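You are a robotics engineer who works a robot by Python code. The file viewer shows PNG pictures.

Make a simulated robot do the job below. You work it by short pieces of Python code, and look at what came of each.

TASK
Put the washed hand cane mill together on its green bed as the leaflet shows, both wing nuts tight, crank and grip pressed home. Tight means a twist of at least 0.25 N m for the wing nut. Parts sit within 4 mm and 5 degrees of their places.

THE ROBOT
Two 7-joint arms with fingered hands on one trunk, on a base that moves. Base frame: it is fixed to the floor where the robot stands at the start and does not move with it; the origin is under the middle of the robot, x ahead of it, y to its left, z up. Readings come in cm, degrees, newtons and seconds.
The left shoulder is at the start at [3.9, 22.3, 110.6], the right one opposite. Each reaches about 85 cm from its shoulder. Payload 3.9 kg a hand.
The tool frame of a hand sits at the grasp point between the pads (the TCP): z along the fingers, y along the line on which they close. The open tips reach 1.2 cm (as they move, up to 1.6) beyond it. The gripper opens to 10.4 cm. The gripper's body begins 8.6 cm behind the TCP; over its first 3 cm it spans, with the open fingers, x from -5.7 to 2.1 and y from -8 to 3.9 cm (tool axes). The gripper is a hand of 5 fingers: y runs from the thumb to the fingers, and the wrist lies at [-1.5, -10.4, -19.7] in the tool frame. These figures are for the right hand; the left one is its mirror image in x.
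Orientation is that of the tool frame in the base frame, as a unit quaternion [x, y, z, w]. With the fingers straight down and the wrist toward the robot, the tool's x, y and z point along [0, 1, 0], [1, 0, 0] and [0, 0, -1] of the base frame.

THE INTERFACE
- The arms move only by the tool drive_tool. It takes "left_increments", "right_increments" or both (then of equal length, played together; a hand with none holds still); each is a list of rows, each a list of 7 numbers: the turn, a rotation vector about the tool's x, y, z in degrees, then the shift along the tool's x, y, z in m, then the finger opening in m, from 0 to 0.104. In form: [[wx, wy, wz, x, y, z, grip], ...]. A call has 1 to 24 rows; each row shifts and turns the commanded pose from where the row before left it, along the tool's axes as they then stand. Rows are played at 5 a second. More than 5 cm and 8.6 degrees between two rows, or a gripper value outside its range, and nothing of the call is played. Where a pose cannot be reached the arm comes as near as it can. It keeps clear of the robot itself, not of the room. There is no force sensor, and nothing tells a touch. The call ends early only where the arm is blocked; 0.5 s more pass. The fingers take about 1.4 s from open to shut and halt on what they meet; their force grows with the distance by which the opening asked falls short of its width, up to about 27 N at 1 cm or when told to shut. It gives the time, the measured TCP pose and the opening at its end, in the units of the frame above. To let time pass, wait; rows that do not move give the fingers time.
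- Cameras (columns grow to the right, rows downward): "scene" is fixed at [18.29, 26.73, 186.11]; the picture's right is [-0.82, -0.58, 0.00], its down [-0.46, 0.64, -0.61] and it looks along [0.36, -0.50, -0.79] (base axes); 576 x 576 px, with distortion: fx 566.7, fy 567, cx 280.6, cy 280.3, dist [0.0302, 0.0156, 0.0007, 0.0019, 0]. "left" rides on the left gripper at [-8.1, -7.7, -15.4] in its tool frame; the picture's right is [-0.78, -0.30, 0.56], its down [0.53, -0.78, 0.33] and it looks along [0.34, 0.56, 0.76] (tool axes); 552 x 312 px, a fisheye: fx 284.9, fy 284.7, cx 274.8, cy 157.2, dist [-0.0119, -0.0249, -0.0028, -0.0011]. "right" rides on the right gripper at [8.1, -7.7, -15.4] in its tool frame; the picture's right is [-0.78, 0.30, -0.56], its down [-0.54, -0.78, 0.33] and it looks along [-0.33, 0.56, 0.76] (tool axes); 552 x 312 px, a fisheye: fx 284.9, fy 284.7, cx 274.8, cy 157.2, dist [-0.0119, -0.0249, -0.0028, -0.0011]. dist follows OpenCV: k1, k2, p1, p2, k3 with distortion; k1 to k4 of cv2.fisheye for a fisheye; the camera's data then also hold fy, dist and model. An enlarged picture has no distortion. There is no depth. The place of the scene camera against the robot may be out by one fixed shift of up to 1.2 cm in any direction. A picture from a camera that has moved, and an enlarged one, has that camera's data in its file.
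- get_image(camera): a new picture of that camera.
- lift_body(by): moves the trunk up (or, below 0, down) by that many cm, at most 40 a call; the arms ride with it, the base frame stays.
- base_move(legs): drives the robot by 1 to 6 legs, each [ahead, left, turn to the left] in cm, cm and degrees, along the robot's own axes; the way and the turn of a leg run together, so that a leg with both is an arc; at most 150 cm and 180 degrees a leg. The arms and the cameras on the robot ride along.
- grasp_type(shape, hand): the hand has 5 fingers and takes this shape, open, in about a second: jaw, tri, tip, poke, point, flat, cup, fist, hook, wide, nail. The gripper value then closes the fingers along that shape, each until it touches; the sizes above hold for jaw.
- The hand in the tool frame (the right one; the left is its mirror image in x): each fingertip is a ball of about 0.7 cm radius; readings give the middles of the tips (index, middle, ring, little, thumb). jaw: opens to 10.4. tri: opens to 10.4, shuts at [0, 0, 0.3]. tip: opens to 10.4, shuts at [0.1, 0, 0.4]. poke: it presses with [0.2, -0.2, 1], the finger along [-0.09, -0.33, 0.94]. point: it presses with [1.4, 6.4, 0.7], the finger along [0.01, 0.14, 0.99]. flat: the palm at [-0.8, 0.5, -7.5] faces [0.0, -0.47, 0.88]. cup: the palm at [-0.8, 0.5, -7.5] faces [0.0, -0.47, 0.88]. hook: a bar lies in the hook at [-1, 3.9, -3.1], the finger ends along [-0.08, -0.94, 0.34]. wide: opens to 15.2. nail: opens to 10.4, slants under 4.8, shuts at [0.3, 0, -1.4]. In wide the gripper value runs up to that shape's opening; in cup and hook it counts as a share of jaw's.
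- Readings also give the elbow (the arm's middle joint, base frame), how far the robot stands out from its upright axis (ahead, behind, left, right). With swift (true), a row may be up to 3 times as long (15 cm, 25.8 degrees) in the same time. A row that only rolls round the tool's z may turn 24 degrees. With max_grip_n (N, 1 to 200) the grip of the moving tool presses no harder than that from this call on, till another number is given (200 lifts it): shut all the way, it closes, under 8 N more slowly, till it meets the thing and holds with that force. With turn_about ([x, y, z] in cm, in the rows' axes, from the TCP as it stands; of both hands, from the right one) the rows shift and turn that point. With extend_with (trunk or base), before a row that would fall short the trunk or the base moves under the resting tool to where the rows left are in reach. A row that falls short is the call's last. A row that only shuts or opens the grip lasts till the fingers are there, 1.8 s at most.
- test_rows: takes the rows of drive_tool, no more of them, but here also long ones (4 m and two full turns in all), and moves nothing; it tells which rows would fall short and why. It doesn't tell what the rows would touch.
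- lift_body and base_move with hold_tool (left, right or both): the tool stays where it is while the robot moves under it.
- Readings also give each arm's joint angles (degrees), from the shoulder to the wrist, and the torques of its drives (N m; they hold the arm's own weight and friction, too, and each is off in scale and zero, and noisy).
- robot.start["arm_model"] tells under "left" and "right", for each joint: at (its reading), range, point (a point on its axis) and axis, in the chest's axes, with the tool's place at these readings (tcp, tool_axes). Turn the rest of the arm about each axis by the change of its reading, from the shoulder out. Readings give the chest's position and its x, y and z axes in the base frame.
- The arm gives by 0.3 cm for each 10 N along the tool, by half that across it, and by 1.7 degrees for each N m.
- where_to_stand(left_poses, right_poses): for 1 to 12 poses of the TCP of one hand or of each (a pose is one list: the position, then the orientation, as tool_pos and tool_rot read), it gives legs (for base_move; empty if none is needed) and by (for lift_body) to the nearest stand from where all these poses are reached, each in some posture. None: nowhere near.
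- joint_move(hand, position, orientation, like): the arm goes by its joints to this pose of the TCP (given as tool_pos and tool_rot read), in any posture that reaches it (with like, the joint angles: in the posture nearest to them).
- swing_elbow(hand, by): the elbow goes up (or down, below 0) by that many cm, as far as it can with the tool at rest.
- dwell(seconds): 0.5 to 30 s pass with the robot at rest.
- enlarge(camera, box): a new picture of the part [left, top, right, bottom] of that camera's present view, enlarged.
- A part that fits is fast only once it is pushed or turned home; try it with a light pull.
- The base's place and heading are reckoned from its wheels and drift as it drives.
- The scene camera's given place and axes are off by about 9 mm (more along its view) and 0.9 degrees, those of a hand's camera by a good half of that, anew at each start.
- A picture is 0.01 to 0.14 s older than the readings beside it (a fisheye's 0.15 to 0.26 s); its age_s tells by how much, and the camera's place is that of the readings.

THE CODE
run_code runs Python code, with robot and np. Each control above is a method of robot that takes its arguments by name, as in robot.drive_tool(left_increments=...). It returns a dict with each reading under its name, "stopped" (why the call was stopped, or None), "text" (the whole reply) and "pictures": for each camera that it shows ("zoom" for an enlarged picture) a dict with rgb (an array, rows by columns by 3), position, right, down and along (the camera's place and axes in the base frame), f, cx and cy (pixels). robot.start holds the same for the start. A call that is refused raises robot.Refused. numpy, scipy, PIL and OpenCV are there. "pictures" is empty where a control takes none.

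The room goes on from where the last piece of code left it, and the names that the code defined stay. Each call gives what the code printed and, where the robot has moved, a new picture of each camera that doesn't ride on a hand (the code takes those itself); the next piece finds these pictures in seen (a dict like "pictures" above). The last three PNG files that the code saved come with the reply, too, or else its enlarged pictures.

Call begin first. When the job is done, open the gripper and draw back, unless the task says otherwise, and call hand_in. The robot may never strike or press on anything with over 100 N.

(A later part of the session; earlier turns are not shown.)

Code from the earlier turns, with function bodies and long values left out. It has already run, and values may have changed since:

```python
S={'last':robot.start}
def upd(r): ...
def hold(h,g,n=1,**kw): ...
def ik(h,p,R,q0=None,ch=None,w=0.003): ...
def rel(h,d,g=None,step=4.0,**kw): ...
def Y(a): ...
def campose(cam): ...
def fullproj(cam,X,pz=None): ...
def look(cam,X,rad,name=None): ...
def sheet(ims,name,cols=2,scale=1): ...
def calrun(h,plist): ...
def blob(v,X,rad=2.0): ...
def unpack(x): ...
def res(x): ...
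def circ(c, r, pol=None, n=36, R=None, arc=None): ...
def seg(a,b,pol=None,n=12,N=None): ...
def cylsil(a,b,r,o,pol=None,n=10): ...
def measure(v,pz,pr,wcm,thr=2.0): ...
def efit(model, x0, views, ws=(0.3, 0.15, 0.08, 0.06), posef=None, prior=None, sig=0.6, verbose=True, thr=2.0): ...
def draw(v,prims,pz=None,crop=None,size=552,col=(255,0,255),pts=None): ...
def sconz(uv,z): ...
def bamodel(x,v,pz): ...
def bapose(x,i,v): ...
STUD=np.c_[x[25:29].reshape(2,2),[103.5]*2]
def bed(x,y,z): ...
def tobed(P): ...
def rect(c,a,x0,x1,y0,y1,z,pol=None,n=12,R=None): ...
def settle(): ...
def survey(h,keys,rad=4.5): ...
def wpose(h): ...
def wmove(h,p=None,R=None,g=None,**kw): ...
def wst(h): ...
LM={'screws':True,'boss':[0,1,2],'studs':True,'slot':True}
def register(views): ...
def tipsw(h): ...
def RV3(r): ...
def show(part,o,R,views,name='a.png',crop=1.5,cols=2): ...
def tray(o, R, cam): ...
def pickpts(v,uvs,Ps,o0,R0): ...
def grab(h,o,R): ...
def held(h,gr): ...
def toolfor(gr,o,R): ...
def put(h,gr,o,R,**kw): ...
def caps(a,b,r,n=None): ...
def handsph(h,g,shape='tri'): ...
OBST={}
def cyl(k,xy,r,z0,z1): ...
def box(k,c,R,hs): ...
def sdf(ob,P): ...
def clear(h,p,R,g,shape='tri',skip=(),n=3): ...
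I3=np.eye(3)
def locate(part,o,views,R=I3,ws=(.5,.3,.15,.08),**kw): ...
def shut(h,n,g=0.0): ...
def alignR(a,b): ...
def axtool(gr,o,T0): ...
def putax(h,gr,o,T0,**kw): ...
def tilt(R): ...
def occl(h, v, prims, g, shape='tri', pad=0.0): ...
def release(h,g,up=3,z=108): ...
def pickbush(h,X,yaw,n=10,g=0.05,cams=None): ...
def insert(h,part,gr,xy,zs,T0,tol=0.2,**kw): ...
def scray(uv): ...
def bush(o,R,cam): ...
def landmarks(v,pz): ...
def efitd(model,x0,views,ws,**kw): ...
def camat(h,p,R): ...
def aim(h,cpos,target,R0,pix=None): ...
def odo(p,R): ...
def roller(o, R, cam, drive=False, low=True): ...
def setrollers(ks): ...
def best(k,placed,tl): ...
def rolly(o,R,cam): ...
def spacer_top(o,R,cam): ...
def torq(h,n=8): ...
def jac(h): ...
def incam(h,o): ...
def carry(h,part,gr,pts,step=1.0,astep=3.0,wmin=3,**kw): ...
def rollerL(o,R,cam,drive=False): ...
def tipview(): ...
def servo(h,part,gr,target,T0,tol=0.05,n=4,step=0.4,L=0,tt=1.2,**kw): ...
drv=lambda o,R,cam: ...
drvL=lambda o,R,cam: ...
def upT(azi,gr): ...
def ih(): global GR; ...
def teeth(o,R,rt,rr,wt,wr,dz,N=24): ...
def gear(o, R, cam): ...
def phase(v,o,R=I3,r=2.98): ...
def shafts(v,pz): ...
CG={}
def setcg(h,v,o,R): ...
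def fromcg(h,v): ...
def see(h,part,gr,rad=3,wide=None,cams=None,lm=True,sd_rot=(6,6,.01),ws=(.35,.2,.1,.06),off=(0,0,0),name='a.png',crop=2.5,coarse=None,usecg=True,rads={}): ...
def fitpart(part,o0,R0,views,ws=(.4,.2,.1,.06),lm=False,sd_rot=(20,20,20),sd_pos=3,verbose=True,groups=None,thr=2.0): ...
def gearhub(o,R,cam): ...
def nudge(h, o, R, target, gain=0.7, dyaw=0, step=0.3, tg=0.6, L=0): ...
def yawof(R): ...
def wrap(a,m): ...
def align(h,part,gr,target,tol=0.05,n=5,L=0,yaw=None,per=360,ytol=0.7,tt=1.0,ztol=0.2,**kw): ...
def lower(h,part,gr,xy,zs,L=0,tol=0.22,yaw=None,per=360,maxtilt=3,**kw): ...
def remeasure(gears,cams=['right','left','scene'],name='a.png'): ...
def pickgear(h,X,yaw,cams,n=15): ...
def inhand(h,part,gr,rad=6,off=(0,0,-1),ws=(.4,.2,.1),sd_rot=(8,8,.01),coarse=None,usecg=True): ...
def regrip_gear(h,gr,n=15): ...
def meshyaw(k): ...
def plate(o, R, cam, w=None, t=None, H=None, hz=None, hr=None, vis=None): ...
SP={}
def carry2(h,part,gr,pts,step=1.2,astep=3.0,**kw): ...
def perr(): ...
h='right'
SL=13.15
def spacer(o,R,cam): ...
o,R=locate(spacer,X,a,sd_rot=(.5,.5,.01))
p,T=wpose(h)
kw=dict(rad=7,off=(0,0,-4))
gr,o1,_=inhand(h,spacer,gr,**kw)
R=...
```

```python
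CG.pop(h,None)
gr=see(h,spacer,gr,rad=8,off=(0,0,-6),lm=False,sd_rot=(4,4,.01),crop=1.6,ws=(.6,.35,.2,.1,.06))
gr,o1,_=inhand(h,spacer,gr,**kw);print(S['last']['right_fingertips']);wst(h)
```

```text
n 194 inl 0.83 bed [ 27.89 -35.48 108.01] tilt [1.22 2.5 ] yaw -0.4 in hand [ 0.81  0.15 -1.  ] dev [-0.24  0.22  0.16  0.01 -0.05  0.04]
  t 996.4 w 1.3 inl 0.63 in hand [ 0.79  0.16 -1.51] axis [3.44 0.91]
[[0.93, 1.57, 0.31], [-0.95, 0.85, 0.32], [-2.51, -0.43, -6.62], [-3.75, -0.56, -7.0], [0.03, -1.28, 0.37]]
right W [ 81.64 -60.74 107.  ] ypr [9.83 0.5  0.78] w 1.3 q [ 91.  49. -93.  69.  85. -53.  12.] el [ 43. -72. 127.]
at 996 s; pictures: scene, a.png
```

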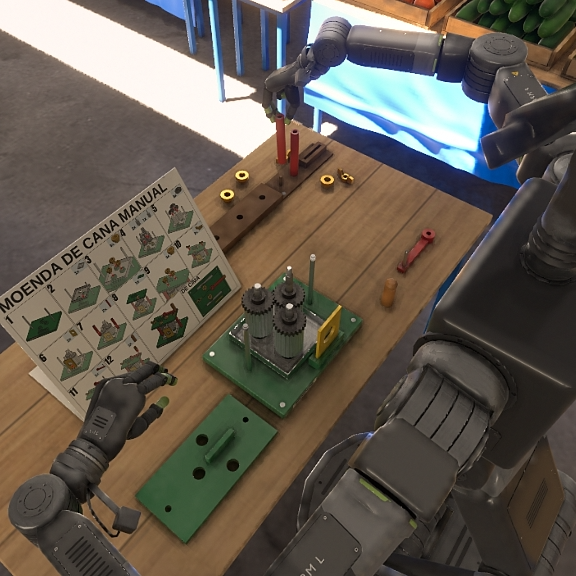

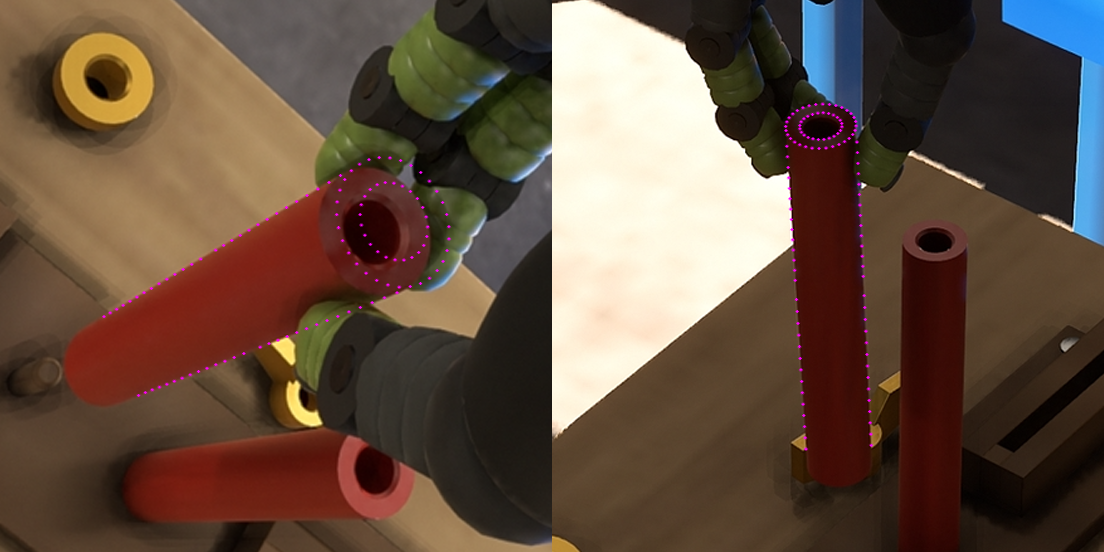

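```python
r=hold(h,0.006,3,max_grip_n=7);upd(robot.dwell(seconds=1.0));print(S['last']['right_grip_width'],S['last']['right_fingertips'])
def spacer(o,R,cam):
    z=R[:,2]
    return [circ(o,.53,('R',-1),24,R,arc='near'),circ(o,.63,None,24,R,arc='far'),circ(o,1.05,None,32,R)]+cylsil(o-z*.3,o-z*6,1.05,cam,None,14)+cylsil(o-z*6,o-z*(SL-.3),1.05,cam,None,14)+[circ(o-z*SL,1.05,None,32,R,arc='near')]
def spacer(o,R,cam):
    z=R[:,2]
    return [circ(o,.63,None,24,R),circ(o,1.05,None,32,R)]+cylsil(o-z*.3,o-z*6,1.05,cam,None,14)+cylsil(o-z*6,o-z*(SL-.3),1.05,cam,None,14)+[circ(o-z*SL,1.05,None,32,R,arc='near')]
CG.pop(h,None)
p,T=wpose(h);gr=(np.array([.5,.15,-.9]),gr[1])
gr=see(h,spacer,gr,rad=8,off=(0,0,-6),lm=False,sd_rot=(4,4,.01),crop=1.3,ws=(.35,.2,.1,.06))
```

```text
1.3 [[0.93, 1.57, 0.31], [-0.95, 0.85, 0.32], [-2.51, -0.43, -6.62], [-3.75, -0.56, -7.0], [0.03, -1.28, 0.37]]
n 244 inl 0.91 bed [ 27.98 -35.6  107.82] tilt [1.24 2.69] yaw -0.4 in hand [ 0.67  0.2  -0.83] dev [0.07 0.12 0.04 0.01 0.04 0.01]
at 999 s; pictures: scene, a.png
```

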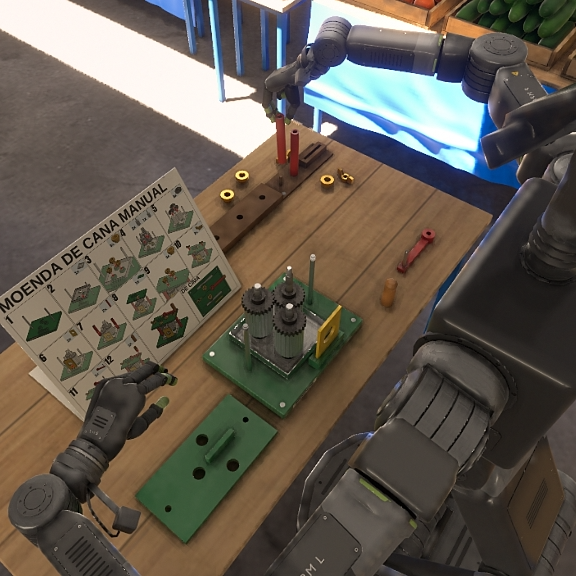

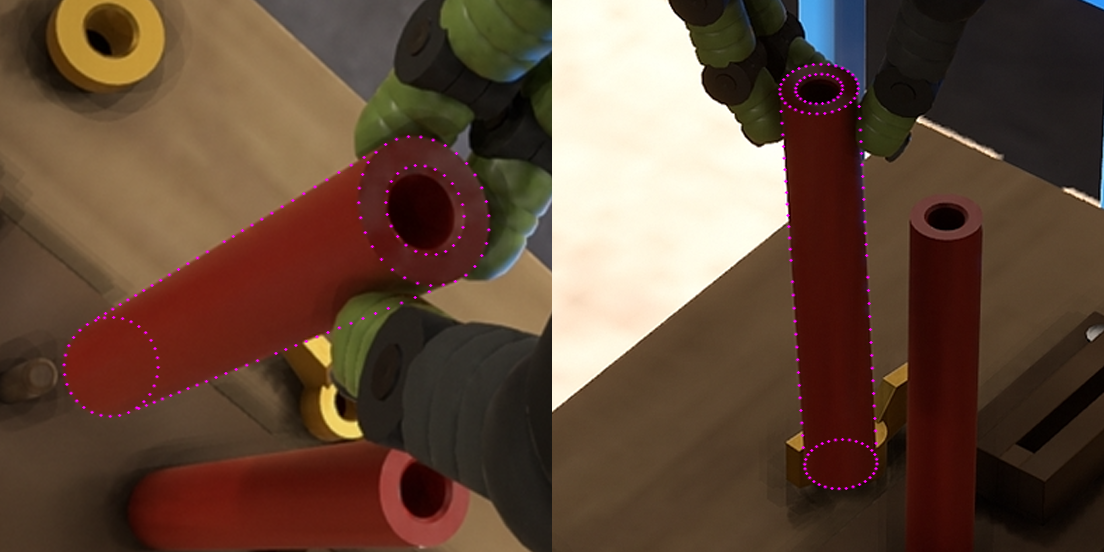

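```python
PEG=np.array([81.81,-60.54])
kp=dict(rad=8,off=(0,0,-6),lm=False,sd_rot=(4,4,.01),crop=1.3,ws=(.45,.3,.2,.1,.06))
o,R=see.pose
nudge(h,o,R,np.r_[PEG,105.0],gain=1,tg=0.8,L=SL,step=.4)
gr=see(h,spacer,gr,**kp);o,R=see.pose;print('bottom',o-SL*R[:,2],S['last']['right_fingertips'])
vs=[look(c,[*PEG,90.5],3) for c in ('right','scene')]
for v,w in zip(vs,see.views): v.d=w.d.copy()
sheet([draw(v,[circ([*PEG,90],.35),circ([*PEG,86.9],.47),circ(o-SL*R[:,2],1.05,None,32,R)]) for v in vs],'b.png')
```

```text
n 243 inl 0.91 bed [ 28.12 -35.9  104.95] tilt [-1.21  2.03] yaw -0.3 in hand [ 0.64  0.16 -0.97] dev [ 0.04  0.09  0.07  0.02  0.06 -0.  ]
bottom [ 82.17 -60.86  91.81] [[0.8, 1.6, 0.47], [-0.9, 0.91, 0.19], [-2.51, -0.43, -6.62], [-3.75, -0.56, -7.0], [0.04, -1.44, 0.27]]
at 1001 s; pictures: scene, a.png, b.png
```

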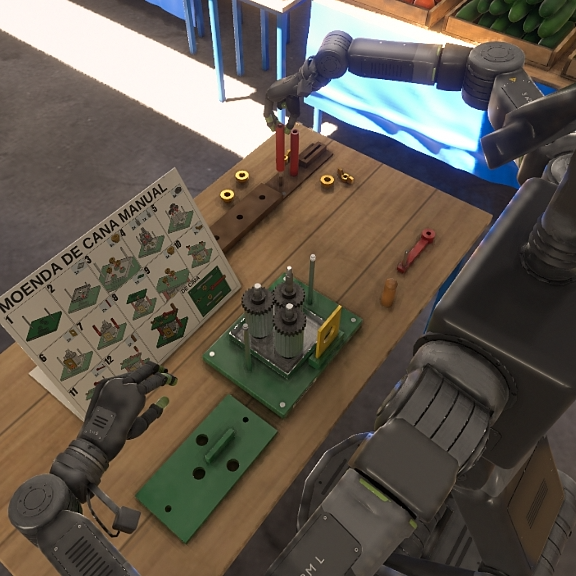

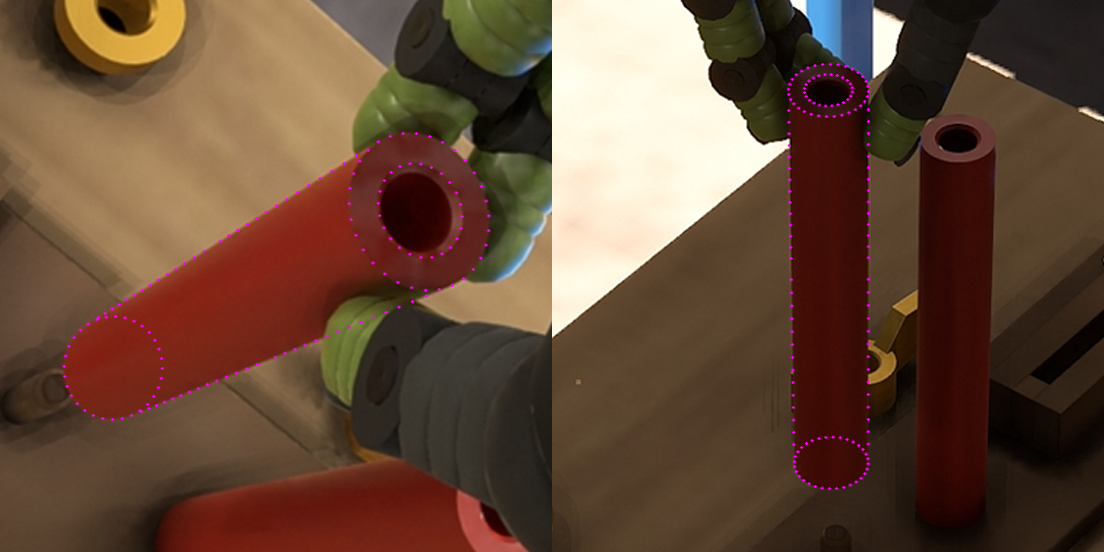

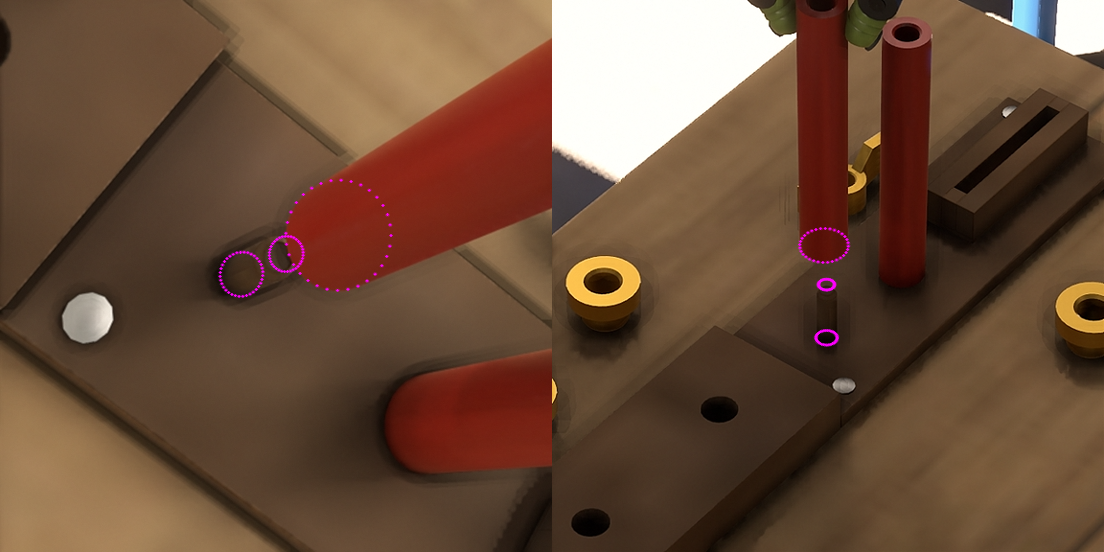

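```python
gr=align(h,spacer,gr,np.r_[PEG,103.5],tol=0.08,n=4,L=SL,tt=3,**kp);print(S['last']['right_fingertips'])
o,R=see.pose
if np.linalg.norm((o-SL*R[:,2])[:2]-PEG)<0.15:
    gr,ok=lower(h,spacer,gr,PEG,[103.0,102.5,101.7],L=SL,maxtilt=5,**kp)
```

```text
n 244 inl 0.89 bed [ 28.04 -36.05 103.58] tilt [0.56 0.8 ] yaw -0.3 in hand [ 0.78  0.1  -0.92] dev [ 0.03  0.02  0.03  0.02 -0.02  0.02]
n 243 inl 0.90 bed [ 28.08 -36.05 103.39] tilt [-0.09 -0.05] yaw -0.3 in hand [ 0.57  0.13 -0.75] dev [ 0.07  0.01 -0.01  0.01 -0.03  0.02]
   err [0.06 0.01]
[[0.8, 1.6, 0.47], [-0.84, 0.82, 0.3], [-2.51, -0.43, -6.62], [-3.75, -0.56, -7.0], [0.0, -1.42, 0.29]]
n 244 inl 0.91 bed [ 28.   -36.   103.01] tilt [-0.15  0.18] yaw -0.3 in hand [ 0.67  0.09 -0.93] dev [-0.01 -0.    0.04  0.06 -0.06  0.06]
n 242 inl 0.91 bed [ 28.02 -36.06 102.45] tilt [-0.07 -0.02] yaw -0.3 in hand [ 0.8   0.07 -0.89] dev [ 0.11 -0.02  0.02  0.09  0.    0.06]
n 242 inl 0.90 bed [ 27.95 -35.86 101.76] tilt [-0.07  0.52] yaw -0.4 in hand [ 0.87  0.04 -0.92] dev [ 0.21 -0.02 -0.02  0.09  0.04  0.05]
at 1010 s; pictures: scene, a.png
```

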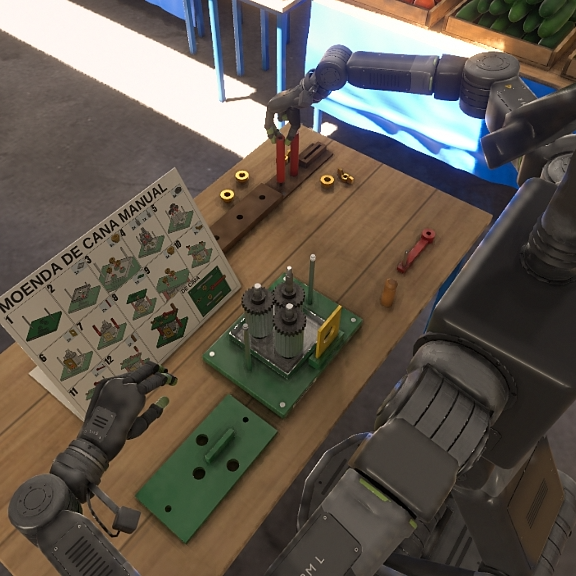

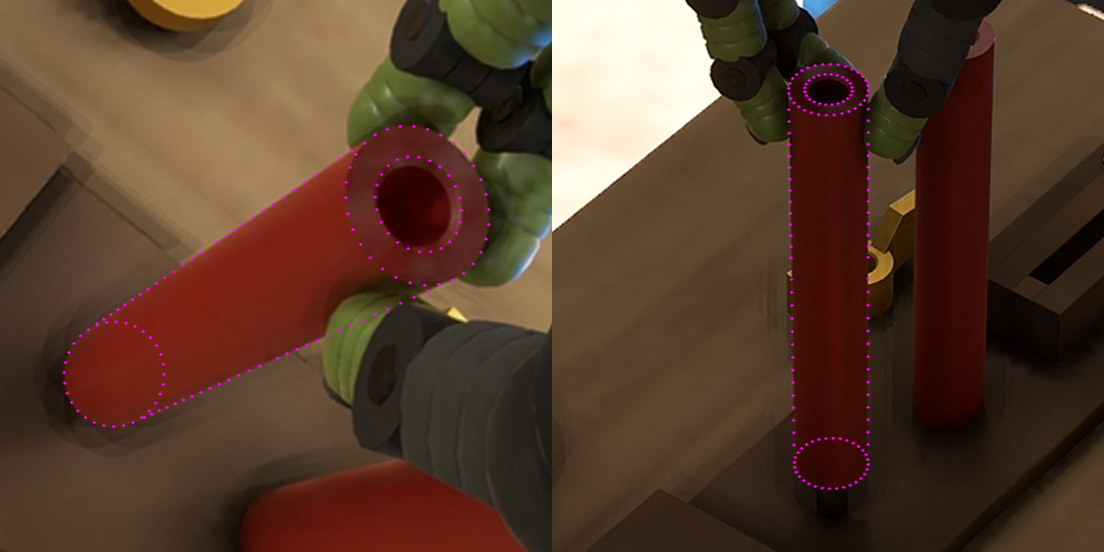

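```python
gr,ok=lower(h,spacer,gr,PEG,[100.2],L=SL,maxtilt=5,**kp)
hold(h,0.04,4);settle();CG.pop(h,None)
def centre(h,part,X,T,depth,xo=0.0,n=3,cams=None,rad=7,off=(0,0,-4),tol=0.1):
    X=np.array(X,float)
    for i in range(n):
        if i==0: wmove(h,X-[0,0,depth]-T[:,0]*xo,T,step=.5)
        else: rel(h,0.75*(wpose(h)[1]@e),step=.3)
        settle();a=[look(c,X+off,rad) for c in (cams or [h,'scene'])]
        o,R=locate(part,X,a,sd_rot=(.5,.5,.01),verbose=False);gr=grab(h,o,R);e=gr[0]-[xo,0,-depth];print('inl %.2f'%efit.inl,o,'off',e)
        if np.abs(e[:2]).max()<tol: break
    show(part,o,R,a,crop=1.3);return gr
gr=centre(h,spacer,np.r_[PEG,100.06],Y(10),1.3,xo=-0.05)
hold(h,0.022,3);hold(h,0.009,5,max_grip_n=12);upd(robot.dwell(seconds=1.0));print(S['last']['right_grip_width'],S['last']['right_fingertips'])
gr=see(h,spacer,gr,**kp)
gr,o0,_=inhand(h,spacer,gr,**kw)
for i in range(2):
    rel(h,[0,0,1.6],step=1.6);rel(h,[0,0,-1.2],step=1.2);rel(h,[0,0,1.2],step=1.2);rel(h,[0,0,-1.4],step=1.4)
    gr,o0,_=inhand(h,spacer,gr,**kw);print(S['last']['right_fingertips'])
gr=see(h,spacer,gr,**kp)
```

```text
n 249 inl 0.92 bed [ 28.04 -36.21 100.27] tilt [ 0.28 -0.47] yaw -0.4 in hand [ 0.74  0.26 -0.84] dev [ 0.07 -0.05  0.03  0.01 -0.01  0.01]
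inl 0.90 [ 81.8  -60.65 100.01] off [-0.33 -0.03 -0.08]
inl 0.92 [ 81.77 -60.6  100.04] off [ 0.05 -0.01 -0.07]
1.36 [[0.87, 1.48, 0.43], [-0.97, 1.23, 0.34], [-2.54, -0.49, -6.45], [-3.67, -0.55, -6.95], [0.02, -1.37, 0.38]]
n 241 inl 0.90 bed [ 28.32 -35.91 100.12] tilt [1.82 0.36] yaw -0.0 in hand [ 0.13  0.33 -1.45] dev [ 0.12  0.03 -0.03 -0.01 -0.02  0.01]
  t 1023.0 w 1.38 inl 0.85 in hand [ 0.17  0.23 -1.34] axis [0.55 1.92]
  t 1026.2 w 1.33 inl 0.88 in hand [ 0.14  0.26 -1.37] axis [0.04 2.43]
[[0.87, 1.48, 0.43], [-0.88, 1.2, 0.37], [-2.51, -0.32, -6.63], [-3.67, -0.55, -6.95], [-0.02, -1.46, 0.31]]
  t 1029.8 w 1.39 inl 0.88 in hand [ 0.16  0.16 -1.35] axis [0.24 1.73]
[[0.8, 1.39, 0.39], [-0.82, 1.32, 0.47], [-2.51, -0.32, -6.63], [-3.67, -0.55, -6.95], [0.0, -1.5, 0.22]]
n 247 inl 0.94 bed [ 28.3  -35.83 100.53] tilt [1.6  0.38] yaw -0.0 in hand [ 0.17  0.06 -1.46] dev [0.05 0.07 0.1  0.04 0.08 0.01]
at 1030 s; pictures: scene, a.png
```

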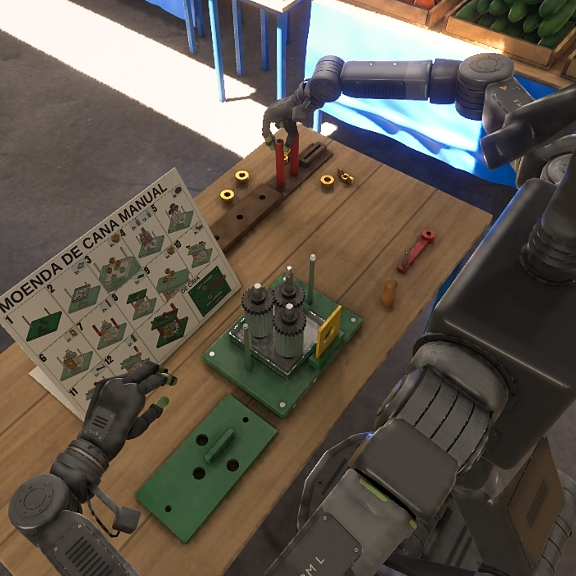

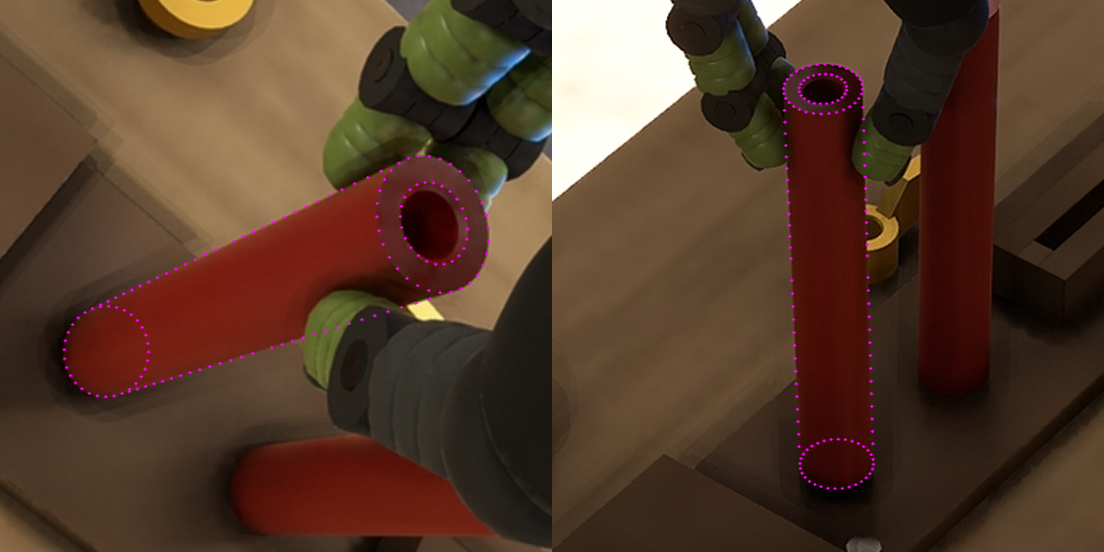

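```python
rel(h,[0,0,4.0],step=.6)
gr=see(h,spacer,gr,**kp);gr,o0,_=inhand(h,spacer,gr,**kw);print(S['last']['right_fingertips'])
for d in (3.5,-3,3):
    rel(h,[0,0,d],step=1.0);gr,o0,_=inhand(h,spacer,gr,**kw);print(S['last']['right_fingertips'])
gr=see(h,spacer,gr,**kp)
```

```text
n 243 inl 0.93 bed [ 28.34 -35.95 104.55] tilt [ 1.33 -0.  ] yaw -0.0 in hand [ 0.18  0.29 -1.36] dev [ 0.01 -0.04  0.04  0.05  0.    0.03]
  t 1033.6 w 1.33 inl 0.89 in hand [ 0.15  0.22 -1.34] axis [-0.13  1.63]
[[0.91, 1.54, 0.35], [-0.86, 1.29, 0.36], [-2.51, -0.32, -6.63], [-3.67, -0.55, -6.95], [0.02, -1.36, 0.31]]
  t 1035.6 w 1.33 inl 0.88 in hand [ 0.14  0.22 -1.34] axis [-0.18  1.62]
[[0.91, 1.54, 0.35], [-0.86, 1.29, 0.36], [-2.51, -0.32, -6.63], [-3.67, -0.55, -6.95], [0.02, -1.36, 0.31]]
  t 1037.2 w 1.42 inl 0.87 in hand [ 0.06  0.22 -1.35] axis [-0.75  2.19]
[[0.79, 1.4, 0.37], [-0.86, 1.29, 0.36], [-2.51, -0.32, -6.63], [-3.67, -0.55, -6.95], [-0.17, -1.35, 0.27]]
  t 1038.8 w 1.42 inl 0.89 in hand [ 0.1   0.21 -1.33] axis [-0.71  1.86]
[[0.79, 1.4, 0.37], [-0.98, 1.17, 0.41], [-2.51, -0.32, -6.63], [-3.67, -0.55, -6.95], [-0.02, -1.43, 0.31]]
n 243 inl 0.91 bed [ 28.29 -35.95 107.93] tilt [ 1.52 -0.36] yaw -0.0 in hand [ 0.09  0.13 -1.31] dev [ 0.09 -0.03  0.07  0.01  0.05 -0.02]
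at 1039 s; pictures: scene, a.png
```

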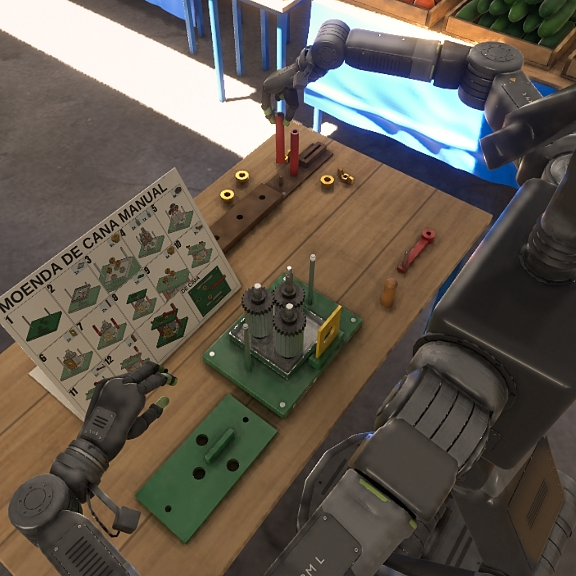

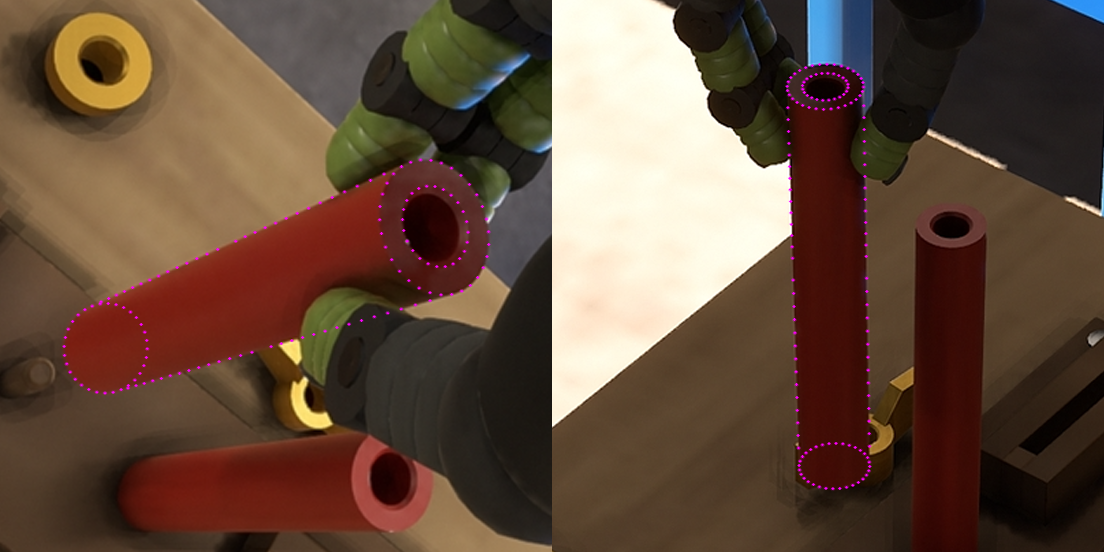

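```python
gr=carry(h,spacer,gr,[([75,-56,108],Y(12)),([68,-49,110],Y(15)),([64,-41,115],Y(22)),([63,-33,119.5],Y(28)),([62,-20,119.5],Y(35)),([55.07,-13.71,118.0],Y(35))],step=1.0,wmin=1.0,**kw)
kws=dict(rad=8.5,off=(0,0,-7),cams=['right','left','scene'],wide=(bed(0,0,95),14),sd_rot=(4,4,.01),crop=1.5,ws=(.45,.3,.2,.1,.06))
gr=see(h,spacer,gr,**kws);wst(h)
```

```text
t 1040.0 w 1.37 inl 0.86 in hand [ 0.12  0.18 -1.34] axis [-0.51  1.49]
  t 1043.0 w 1.37 inl 0.83 in hand [ 0.15  0.16 -1.39] axis [-0.59  1.44]
  t 1046.2 w 1.37 inl 0.87 in hand [ 0.13  0.17 -1.37] axis [-0.72  1.5 ]
  t 1050.0 w 1.45 inl 0.90 in hand [ 0.13  0.21 -1.37] axis [-0.82  2.32]
  t 1052.9 w 1.45 inl 0.90 in hand [ 0.11  0.21 -1.38] axis [-0.81  2.47]
  t 1056.8 w 1.45 inl 0.88 in hand [ 0.15  0.19 -1.41] axis [-0.84  2.31]
  t 1059.9 w 1.43 inl 0.87 in hand [ 0.1   0.19 -1.34] axis [-0.87  1.88]
n 1070 inl 0.83 bed [  0.04  10.   117.83] tilt [-0.66 -0.19] yaw 25.4 in hand [ 0.19  0.36 -1.21] dev [-0.06 -0.18  0.12  0.09  0.23 -0.02]
right W [ 54.97 -14.07 116.61] ypr [35.27 -2.27 -0.89] w 1.43 q [ 98.   7. -80. 110.  64. -84.  68.] el [ 52. -51. 131.]
at 1061 s; pictures: scene, a.png
```

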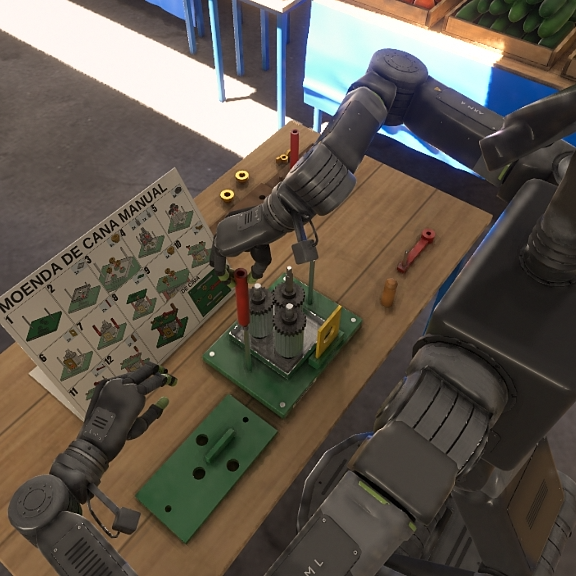

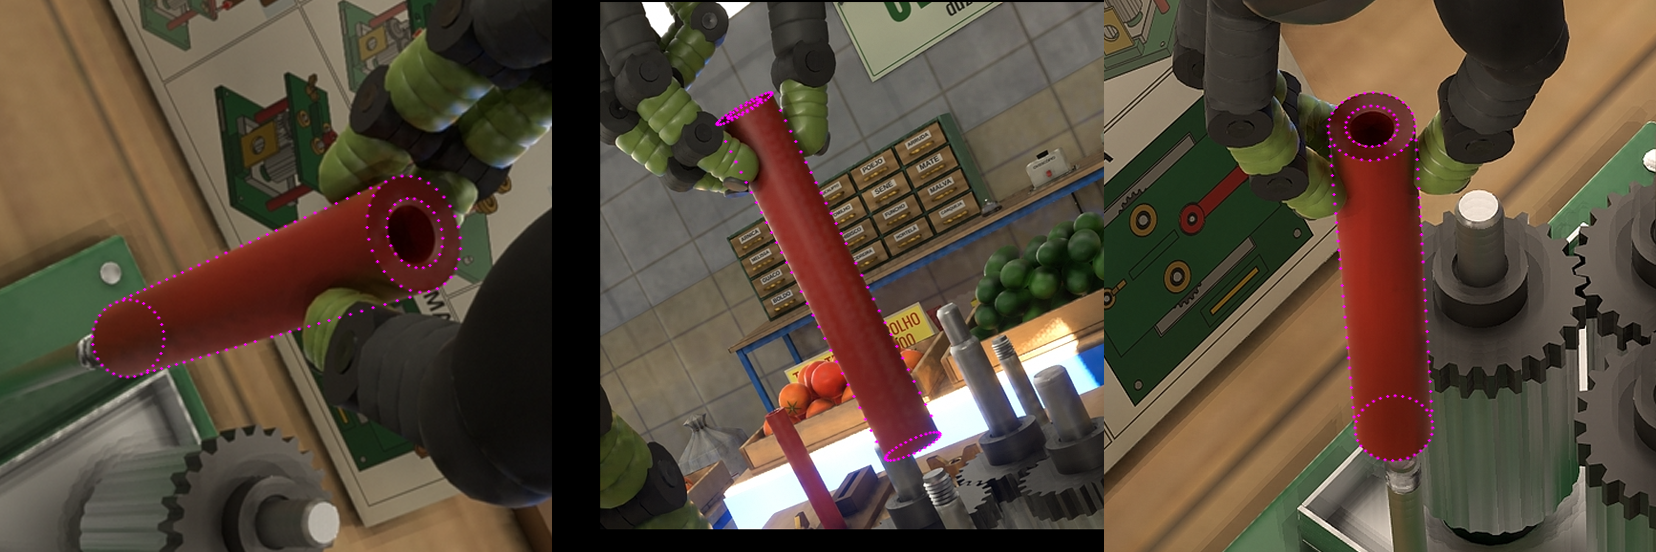

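```python
gr=align(h,spacer,gr,np.r_[STUD[0][:2],117.0],tol=0.07,n=5,L=SL,tt=1.5,**kws)
o,R=see.pose
if np.linalg.norm((o-SL*R[:,2])[:2]-STUD[0][:2])<0.12:
    gr,ok=lower(h,spacer,gr,STUD[0],[116.5,116.0,115.0],L=SL,maxtilt=4,**kws)
```

```text
n 1063 inl 0.82 bed [  0.08   9.96 116.97] tilt [-0.65 -0.2 ] yaw 25.4 in hand [ 0.07  0.29 -1.2 ] dev [ 0.04 -0.07  0.27 -0.09  0.12 -0.06]
n 1088 inl 0.81 bed [  0.07   9.97 117.01] tilt [-0.09 -0.21] yaw 25.3 in hand [ 0.02  0.28 -1.31] dev [-0.15 -0.14  0.32  0.04  0.15 -0.06]
n 1089 inl 0.82 bed [ -0.     9.98 116.98] tilt [-0.09 -0.22] yaw 25.3 in hand [ 0.14  0.22 -1.28] dev [-0.12 -0.03  0.26  0.04  0.22 -0.05]
   err [0.02 0.02]
n 1091 inl 0.81 bed [ -0.06  10.03 116.54] tilt [-0.06 -0.22] yaw 25.2 in hand [ 0.14  0.33 -1.4 ] dev [-0.15 -0.16  0.16 -0.05  0.14 -0.07]
n 1098 inl 0.80 bed [ -0.11   9.98 115.98] tilt [-0.1  -0.22] yaw 25.2 in hand [ 0.14  0.2  -1.29] dev [-0.16 -0.1   0.24  0.03  0.22 -0.03]
n 1069 inl 0.82 bed [  0.12  10.1  115.05] tilt [0.43 0.18] yaw 25.1 in hand [ 0.18  0.33 -1.38] dev [-0.07 -0.11  0.14 -0.1   0.18 -0.16]
at 1069 s; pictures: scene, a.png
```

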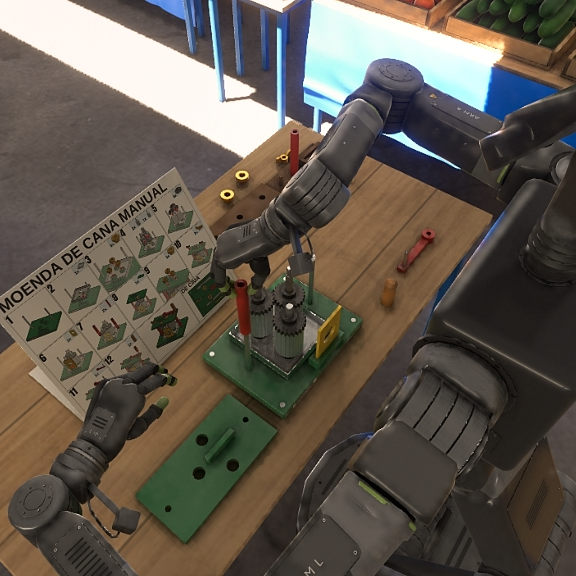

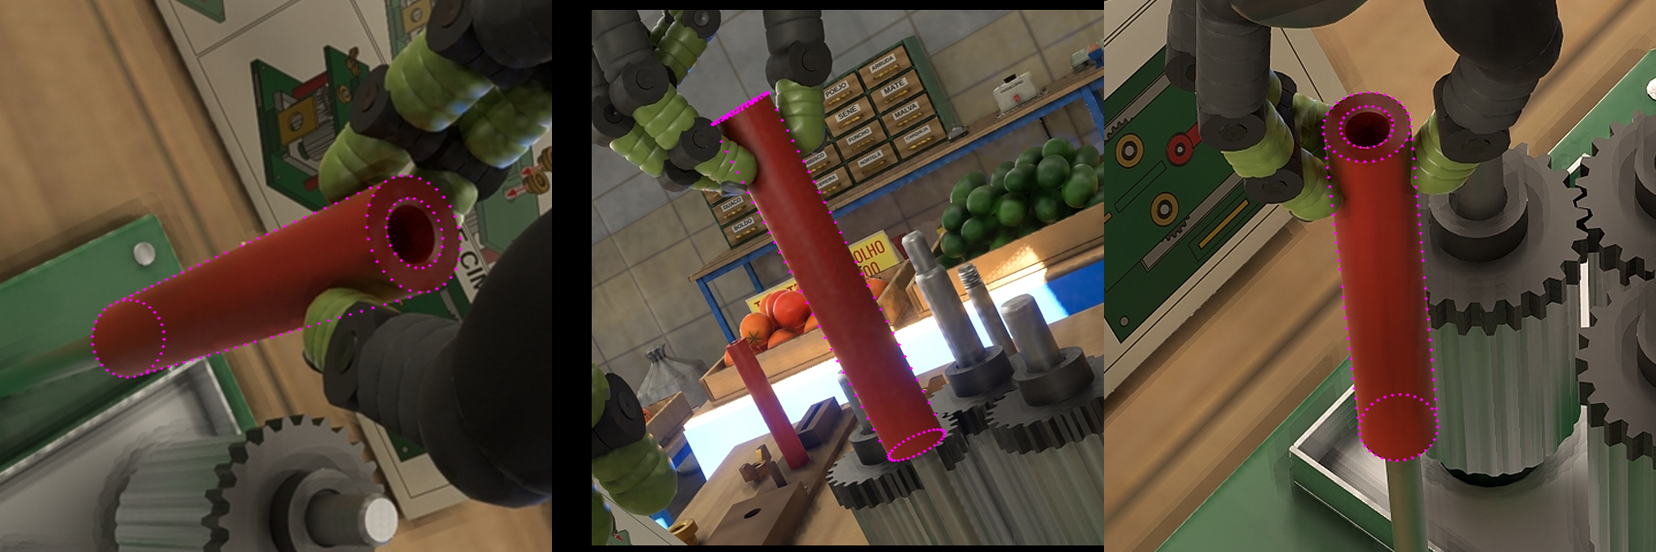

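```python
LM['studs']=False;LM['stud']={0:'none',1:'bare'}
def studs(v,pz):
    pr=[]
    for k,s in LM['stud'].items():
        xy=STUD[k][:2]
        if s=='bare': pr+=cylsil([*xy,91],[*xy,102],.47,pz[0],None,10)
        if s=='sp': pr+=cylsil([*xy,89],[*xy,100.8],1.05,pz[0],None,14)
        if s=='spt': pr+=cylsil([*xy,89],[*xy,100.8],1.05,pz[0],None,14)+[circ([*xy,SPTOP],1.05,None,24)]
    return pr
LM['extra'].append(studs)
def slide(h,part,gr,xy,zs,L,step=.6,tol=.3,**kw):
    for z in zs:
        o,R=see.pose;p,T=wpose(h);d=np.r_[0.6*(xy[:2]-o[:2]),z-o[2]];rel(h,d,step=step);gr=see(h,part,gr,**kw)
        if see.pose[0][2]>z+tol or np.abs(tilt(see.pose[1])).max()>3: print('BLOCKED?');return gr,False
    return gr,True
gr,ok=slide(h,spacer,gr,STUD[0],[113,110.5,108,105.5,103,101.6],SL,**kws);wst(h)
```

```text
n 970 inl 0.83 bed [  0.     9.95 113.01] tilt [ 0.39 -0.34] yaw 25.0 in hand [ 0.34  0.39 -1.3 ] dev [-0.1  -0.01  0.2  -0.02  0.13  0.07]
n 875 inl 0.81 bed [ -0.07   9.95 110.57] tilt [-0.12 -0.47] yaw 24.8 in hand [ 0.07  0.22 -1.36] dev [-0.12 -0.13  0.27 -0.03  0.24  0.06]
n 859 inl 0.83 bed [  0.07   9.97 107.96] tilt [ 0.68 -0.61] yaw 24.8 in hand [ 0.25  0.28 -1.22] dev [-0.01 -0.07  0.15 -0.11  0.1  -0.09]
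n 789 inl 0.83 bed [ -0.01  10.02 105.46] tilt [0.29 0.04] yaw 24.9 in hand [ 0.17  0.22 -1.21] dev [ 0.03 -0.22  0.22  0.02  0.13 -0.  ]
n 773 inl 0.83 bed [  0.05  10.07 103.06] tilt [-0.01  0.06] yaw 24.8 in hand [ 0.06  0.17 -1.34] dev [-0.1  -0.14  0.28  0.04  0.23 -0.01]
n 738 inl 0.81 bed [ -0.   10.  101.6] tilt [0.09 0.06] yaw 24.9 in hand [ 0.23  0.19 -1.41] dev [ 0.08 -0.21  0.23 -0.07  0.17 -0.02]
right W [ 55.07 -14.01 100.19] ypr [35.42 -1.13 -0.45] w 1.43 q [ 80.   8. -94. 111.  42. -75.  73.] el [ 52. -51. 121.]
at 1081 s; pictures: scene, a.png
```

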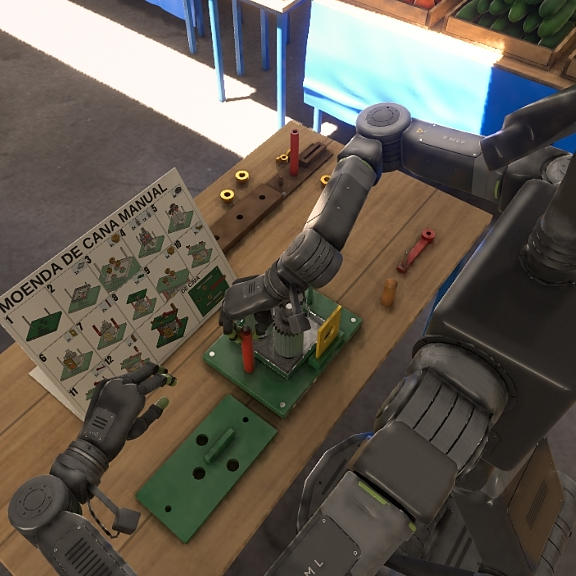

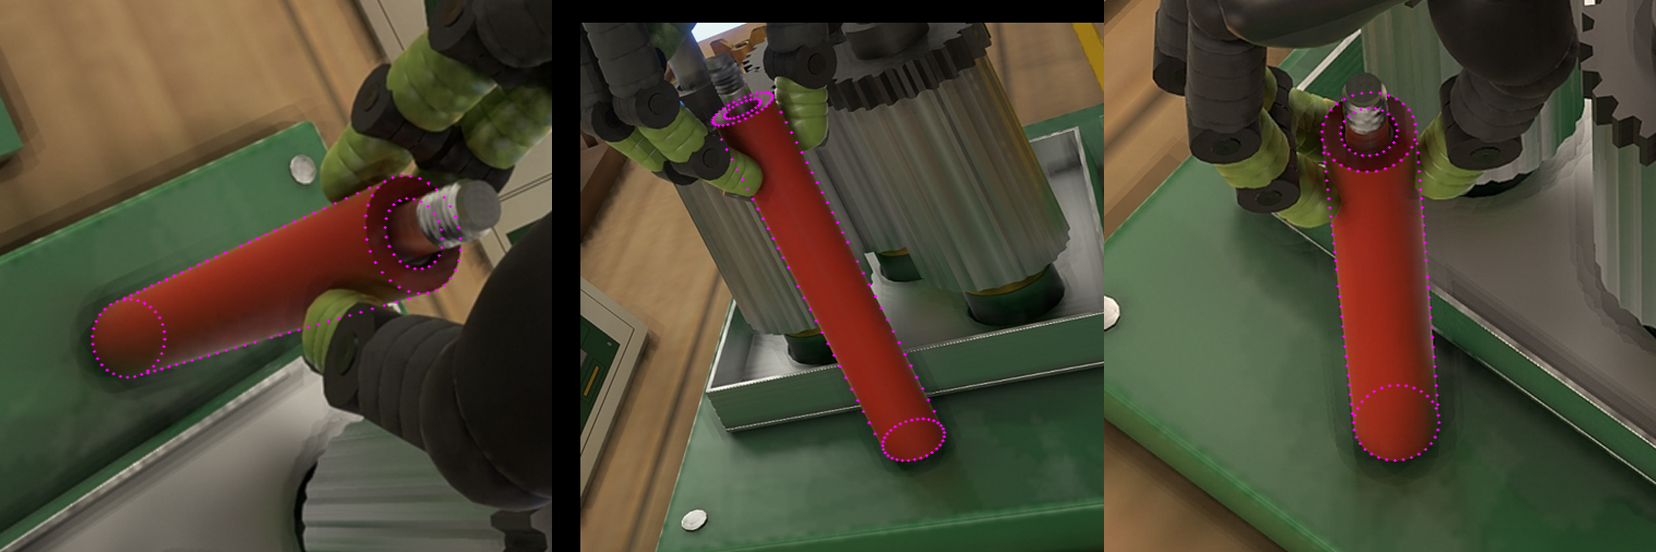

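```python
gr,ok=slide(h,spacer,gr,STUD[0],[101.1],SL,step=.25,**kws)
release(h,0.035,up=5,z=110)
settle();X=np.r_[STUD[0][:2],101.15]
a=[look(c,X-[0,0,6],8) for c in ('right','left','scene')]
o,R=fitpart(spacer,X,I3,a,lm=True,sd_rot=(1,1,.01));show(spacer,o,R,a,crop=1.4,cols=3);print(tobed(o))
SPTOP=o[2];LM['stud'][0]='spt'
OBST.pop('s1');cyl('sp0',STUD[0],1.05,88,101.15)
wmove(h,[58,-18,114],Y(35));wmove(h,[66,-48,114],Y(20),0.045)
wmove(h,SP['s2']+[0,0,9],Y(10),0.045)
wmove(h,SP['s2']+[0,0,2.5],Y(10),0.045,step=2);settle();wst(h)
a=[look(h,SP['s2']-[0,0,5],8),look('scene',SP['s2']-[0,0,5],8)]
o,R=locate(spacer,SP['s2'],a,sd_rot=(1,1,.01));show(spacer,o,R,a,name='b.png',crop=1.3)
```

```text
n 736 inl 0.80 bed [  0.04  10.02 101.21] tilt [0.07 0.09] yaw 25.0 in hand [ 0.19  0.25 -1.42] dev [-0.02 -0.18  0.29 -0.01  0.18  0.1 ]
fit n 525 inl 0.89 med px 0.21
 part [ 55.09 -13.7  101.21] ypr [ 0.   -0.02 -0.03] sd [0.01 0.01 0.02 0.03 0.03 0.01]
[[  0.02  10.02 101.21]]
right W [ 81.45 -65.87 102.47] ypr [10.06  0.06  0.25] w 4.42 q [ 78.  51. -76.  64.  80. -54.   2.] el [ 42. -73. 122.]
fit n 254 inl 0.96 med px 0.17
 part [ 81.58 -65.98 100.09] ypr [0.   0.08 0.02] sd [0.07 0.08 0.08 0.07 0.06 0.01]
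at 1095 s; pictures: scene, a.png, b.png
```

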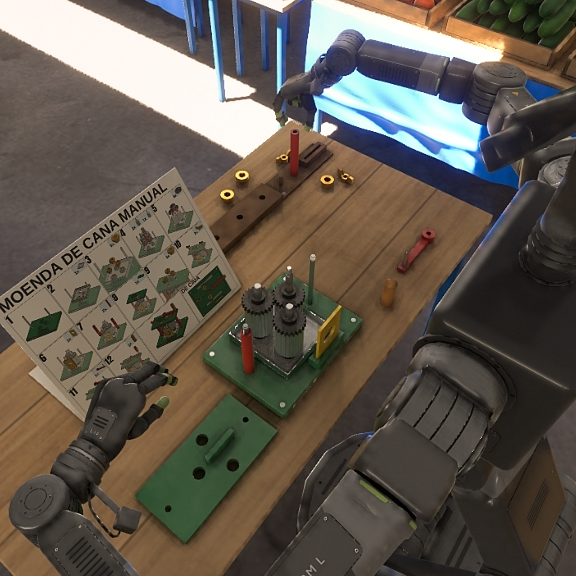

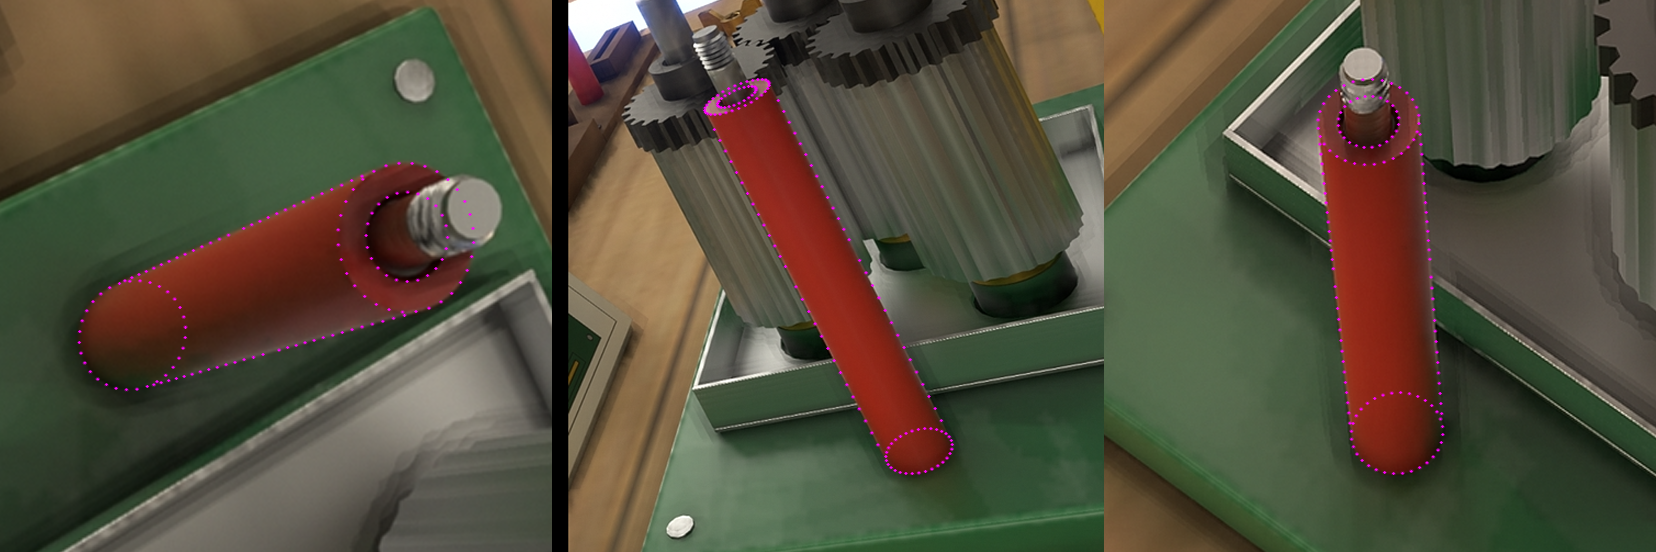

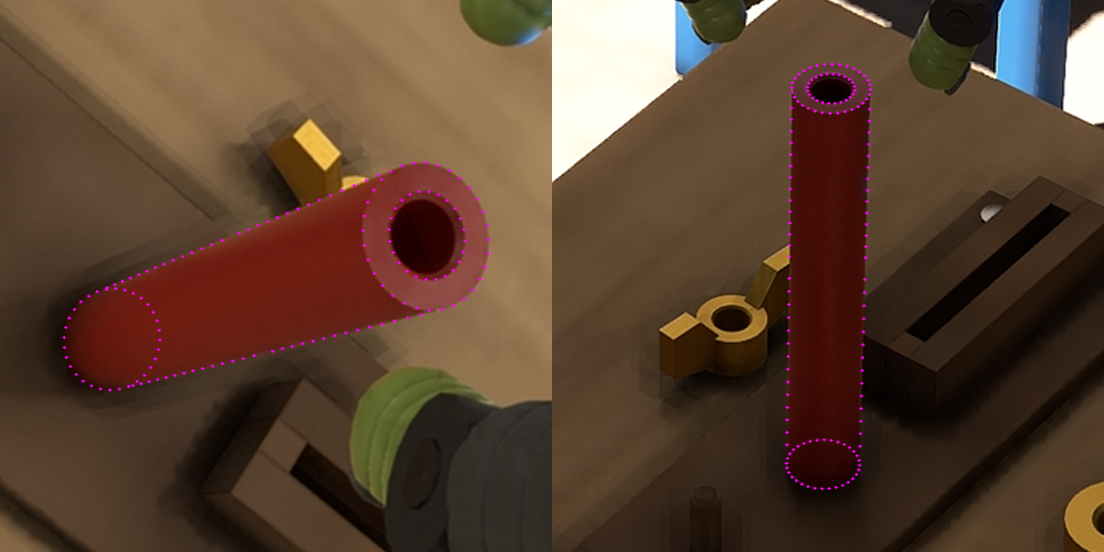

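```python
CG.pop(h,None)
wmove(h,np.r_[o[:2],100.6],Y(10),step=1)
gr=centre(h,spacer,np.r_[o[:2],100.06],Y(10),1.3,xo=-0.05)
hold(h,0.022,3);hold(h,0.009,5,max_grip_n=12);upd(robot.dwell(seconds=1.0));print(S['last']['right_grip_width'],S['last']['right_fingertips'])
gr=see(h,spacer,gr,**kp)
gr,o0,_=inhand(h,spacer,gr,**kw)
rel(h,[0,0,1.6],step=1.0);rel(h,[0,0,-1.2],step=1.2);rel(h,[0,0,1.2],step=1.2)
gr,o1,_=inhand(h,spacer,gr,**kw);print(S['last']['right_fingertips'])
assert abs(o1[0])<0.3 and o1[2]<-1.1
rel(h,[0,0,3.0],step=.6)
gr=see(h,spacer,gr,**kp);gr,o1,_=inhand(h,spacer,gr,**kw)
```

```text
inl 0.94 [ 81.63 -66.06 100.04] off [ 0.06 -0.12 -0.11]
inl 0.93 [ 81.65 -66.08 100.  ] off [ 0.01  0.07 -0.18]
1.48 [[0.93, 1.29, 0.44], [-1.04, 1.32, 0.29], [-2.49, -0.45, -6.67], [-3.68, -0.63, -7.12], [-0.02, -1.41, 0.2]]
n 239 inl 0.91 bed [ 28.14 -41.53 100.03] tilt [0.97 0.45] yaw -0.0 in hand [-0.05  0.18 -1.5 ] dev [ 0.09 -0.    0.03 -0.02  0.04 -0.03]
  t 1104.9 w 1.48 inl 0.85 in hand [ 0.08  0.12 -1.44] axis [-0.02  1.04]
  t 1107.7 w 1.35 inl 0.87 in hand [ 0.03  0.05 -1.41] axis [-0.57  0.35]
[[0.85, 1.31, 0.44], [-0.89, 1.29, 0.41], [-2.49, -0.45, -6.67], [-3.68, -0.63, -7.12], [0.0, -1.57, 0.25]]
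n 234 inl 0.93 bed [ 28.01 -41.5  104.66] tilt [ 0.79 -0.06] yaw 0.1 in hand [-0.08  0.1  -1.38] dev [ 0.19  0.09 -0.01  0.04  0.06  0.03]
  t 1110.3 w 1.35 inl 0.90 in hand [ 0.06  0.07 -1.38] axis [-0.63  0.94]
at 1110 s; pictures: scene, a.png
```

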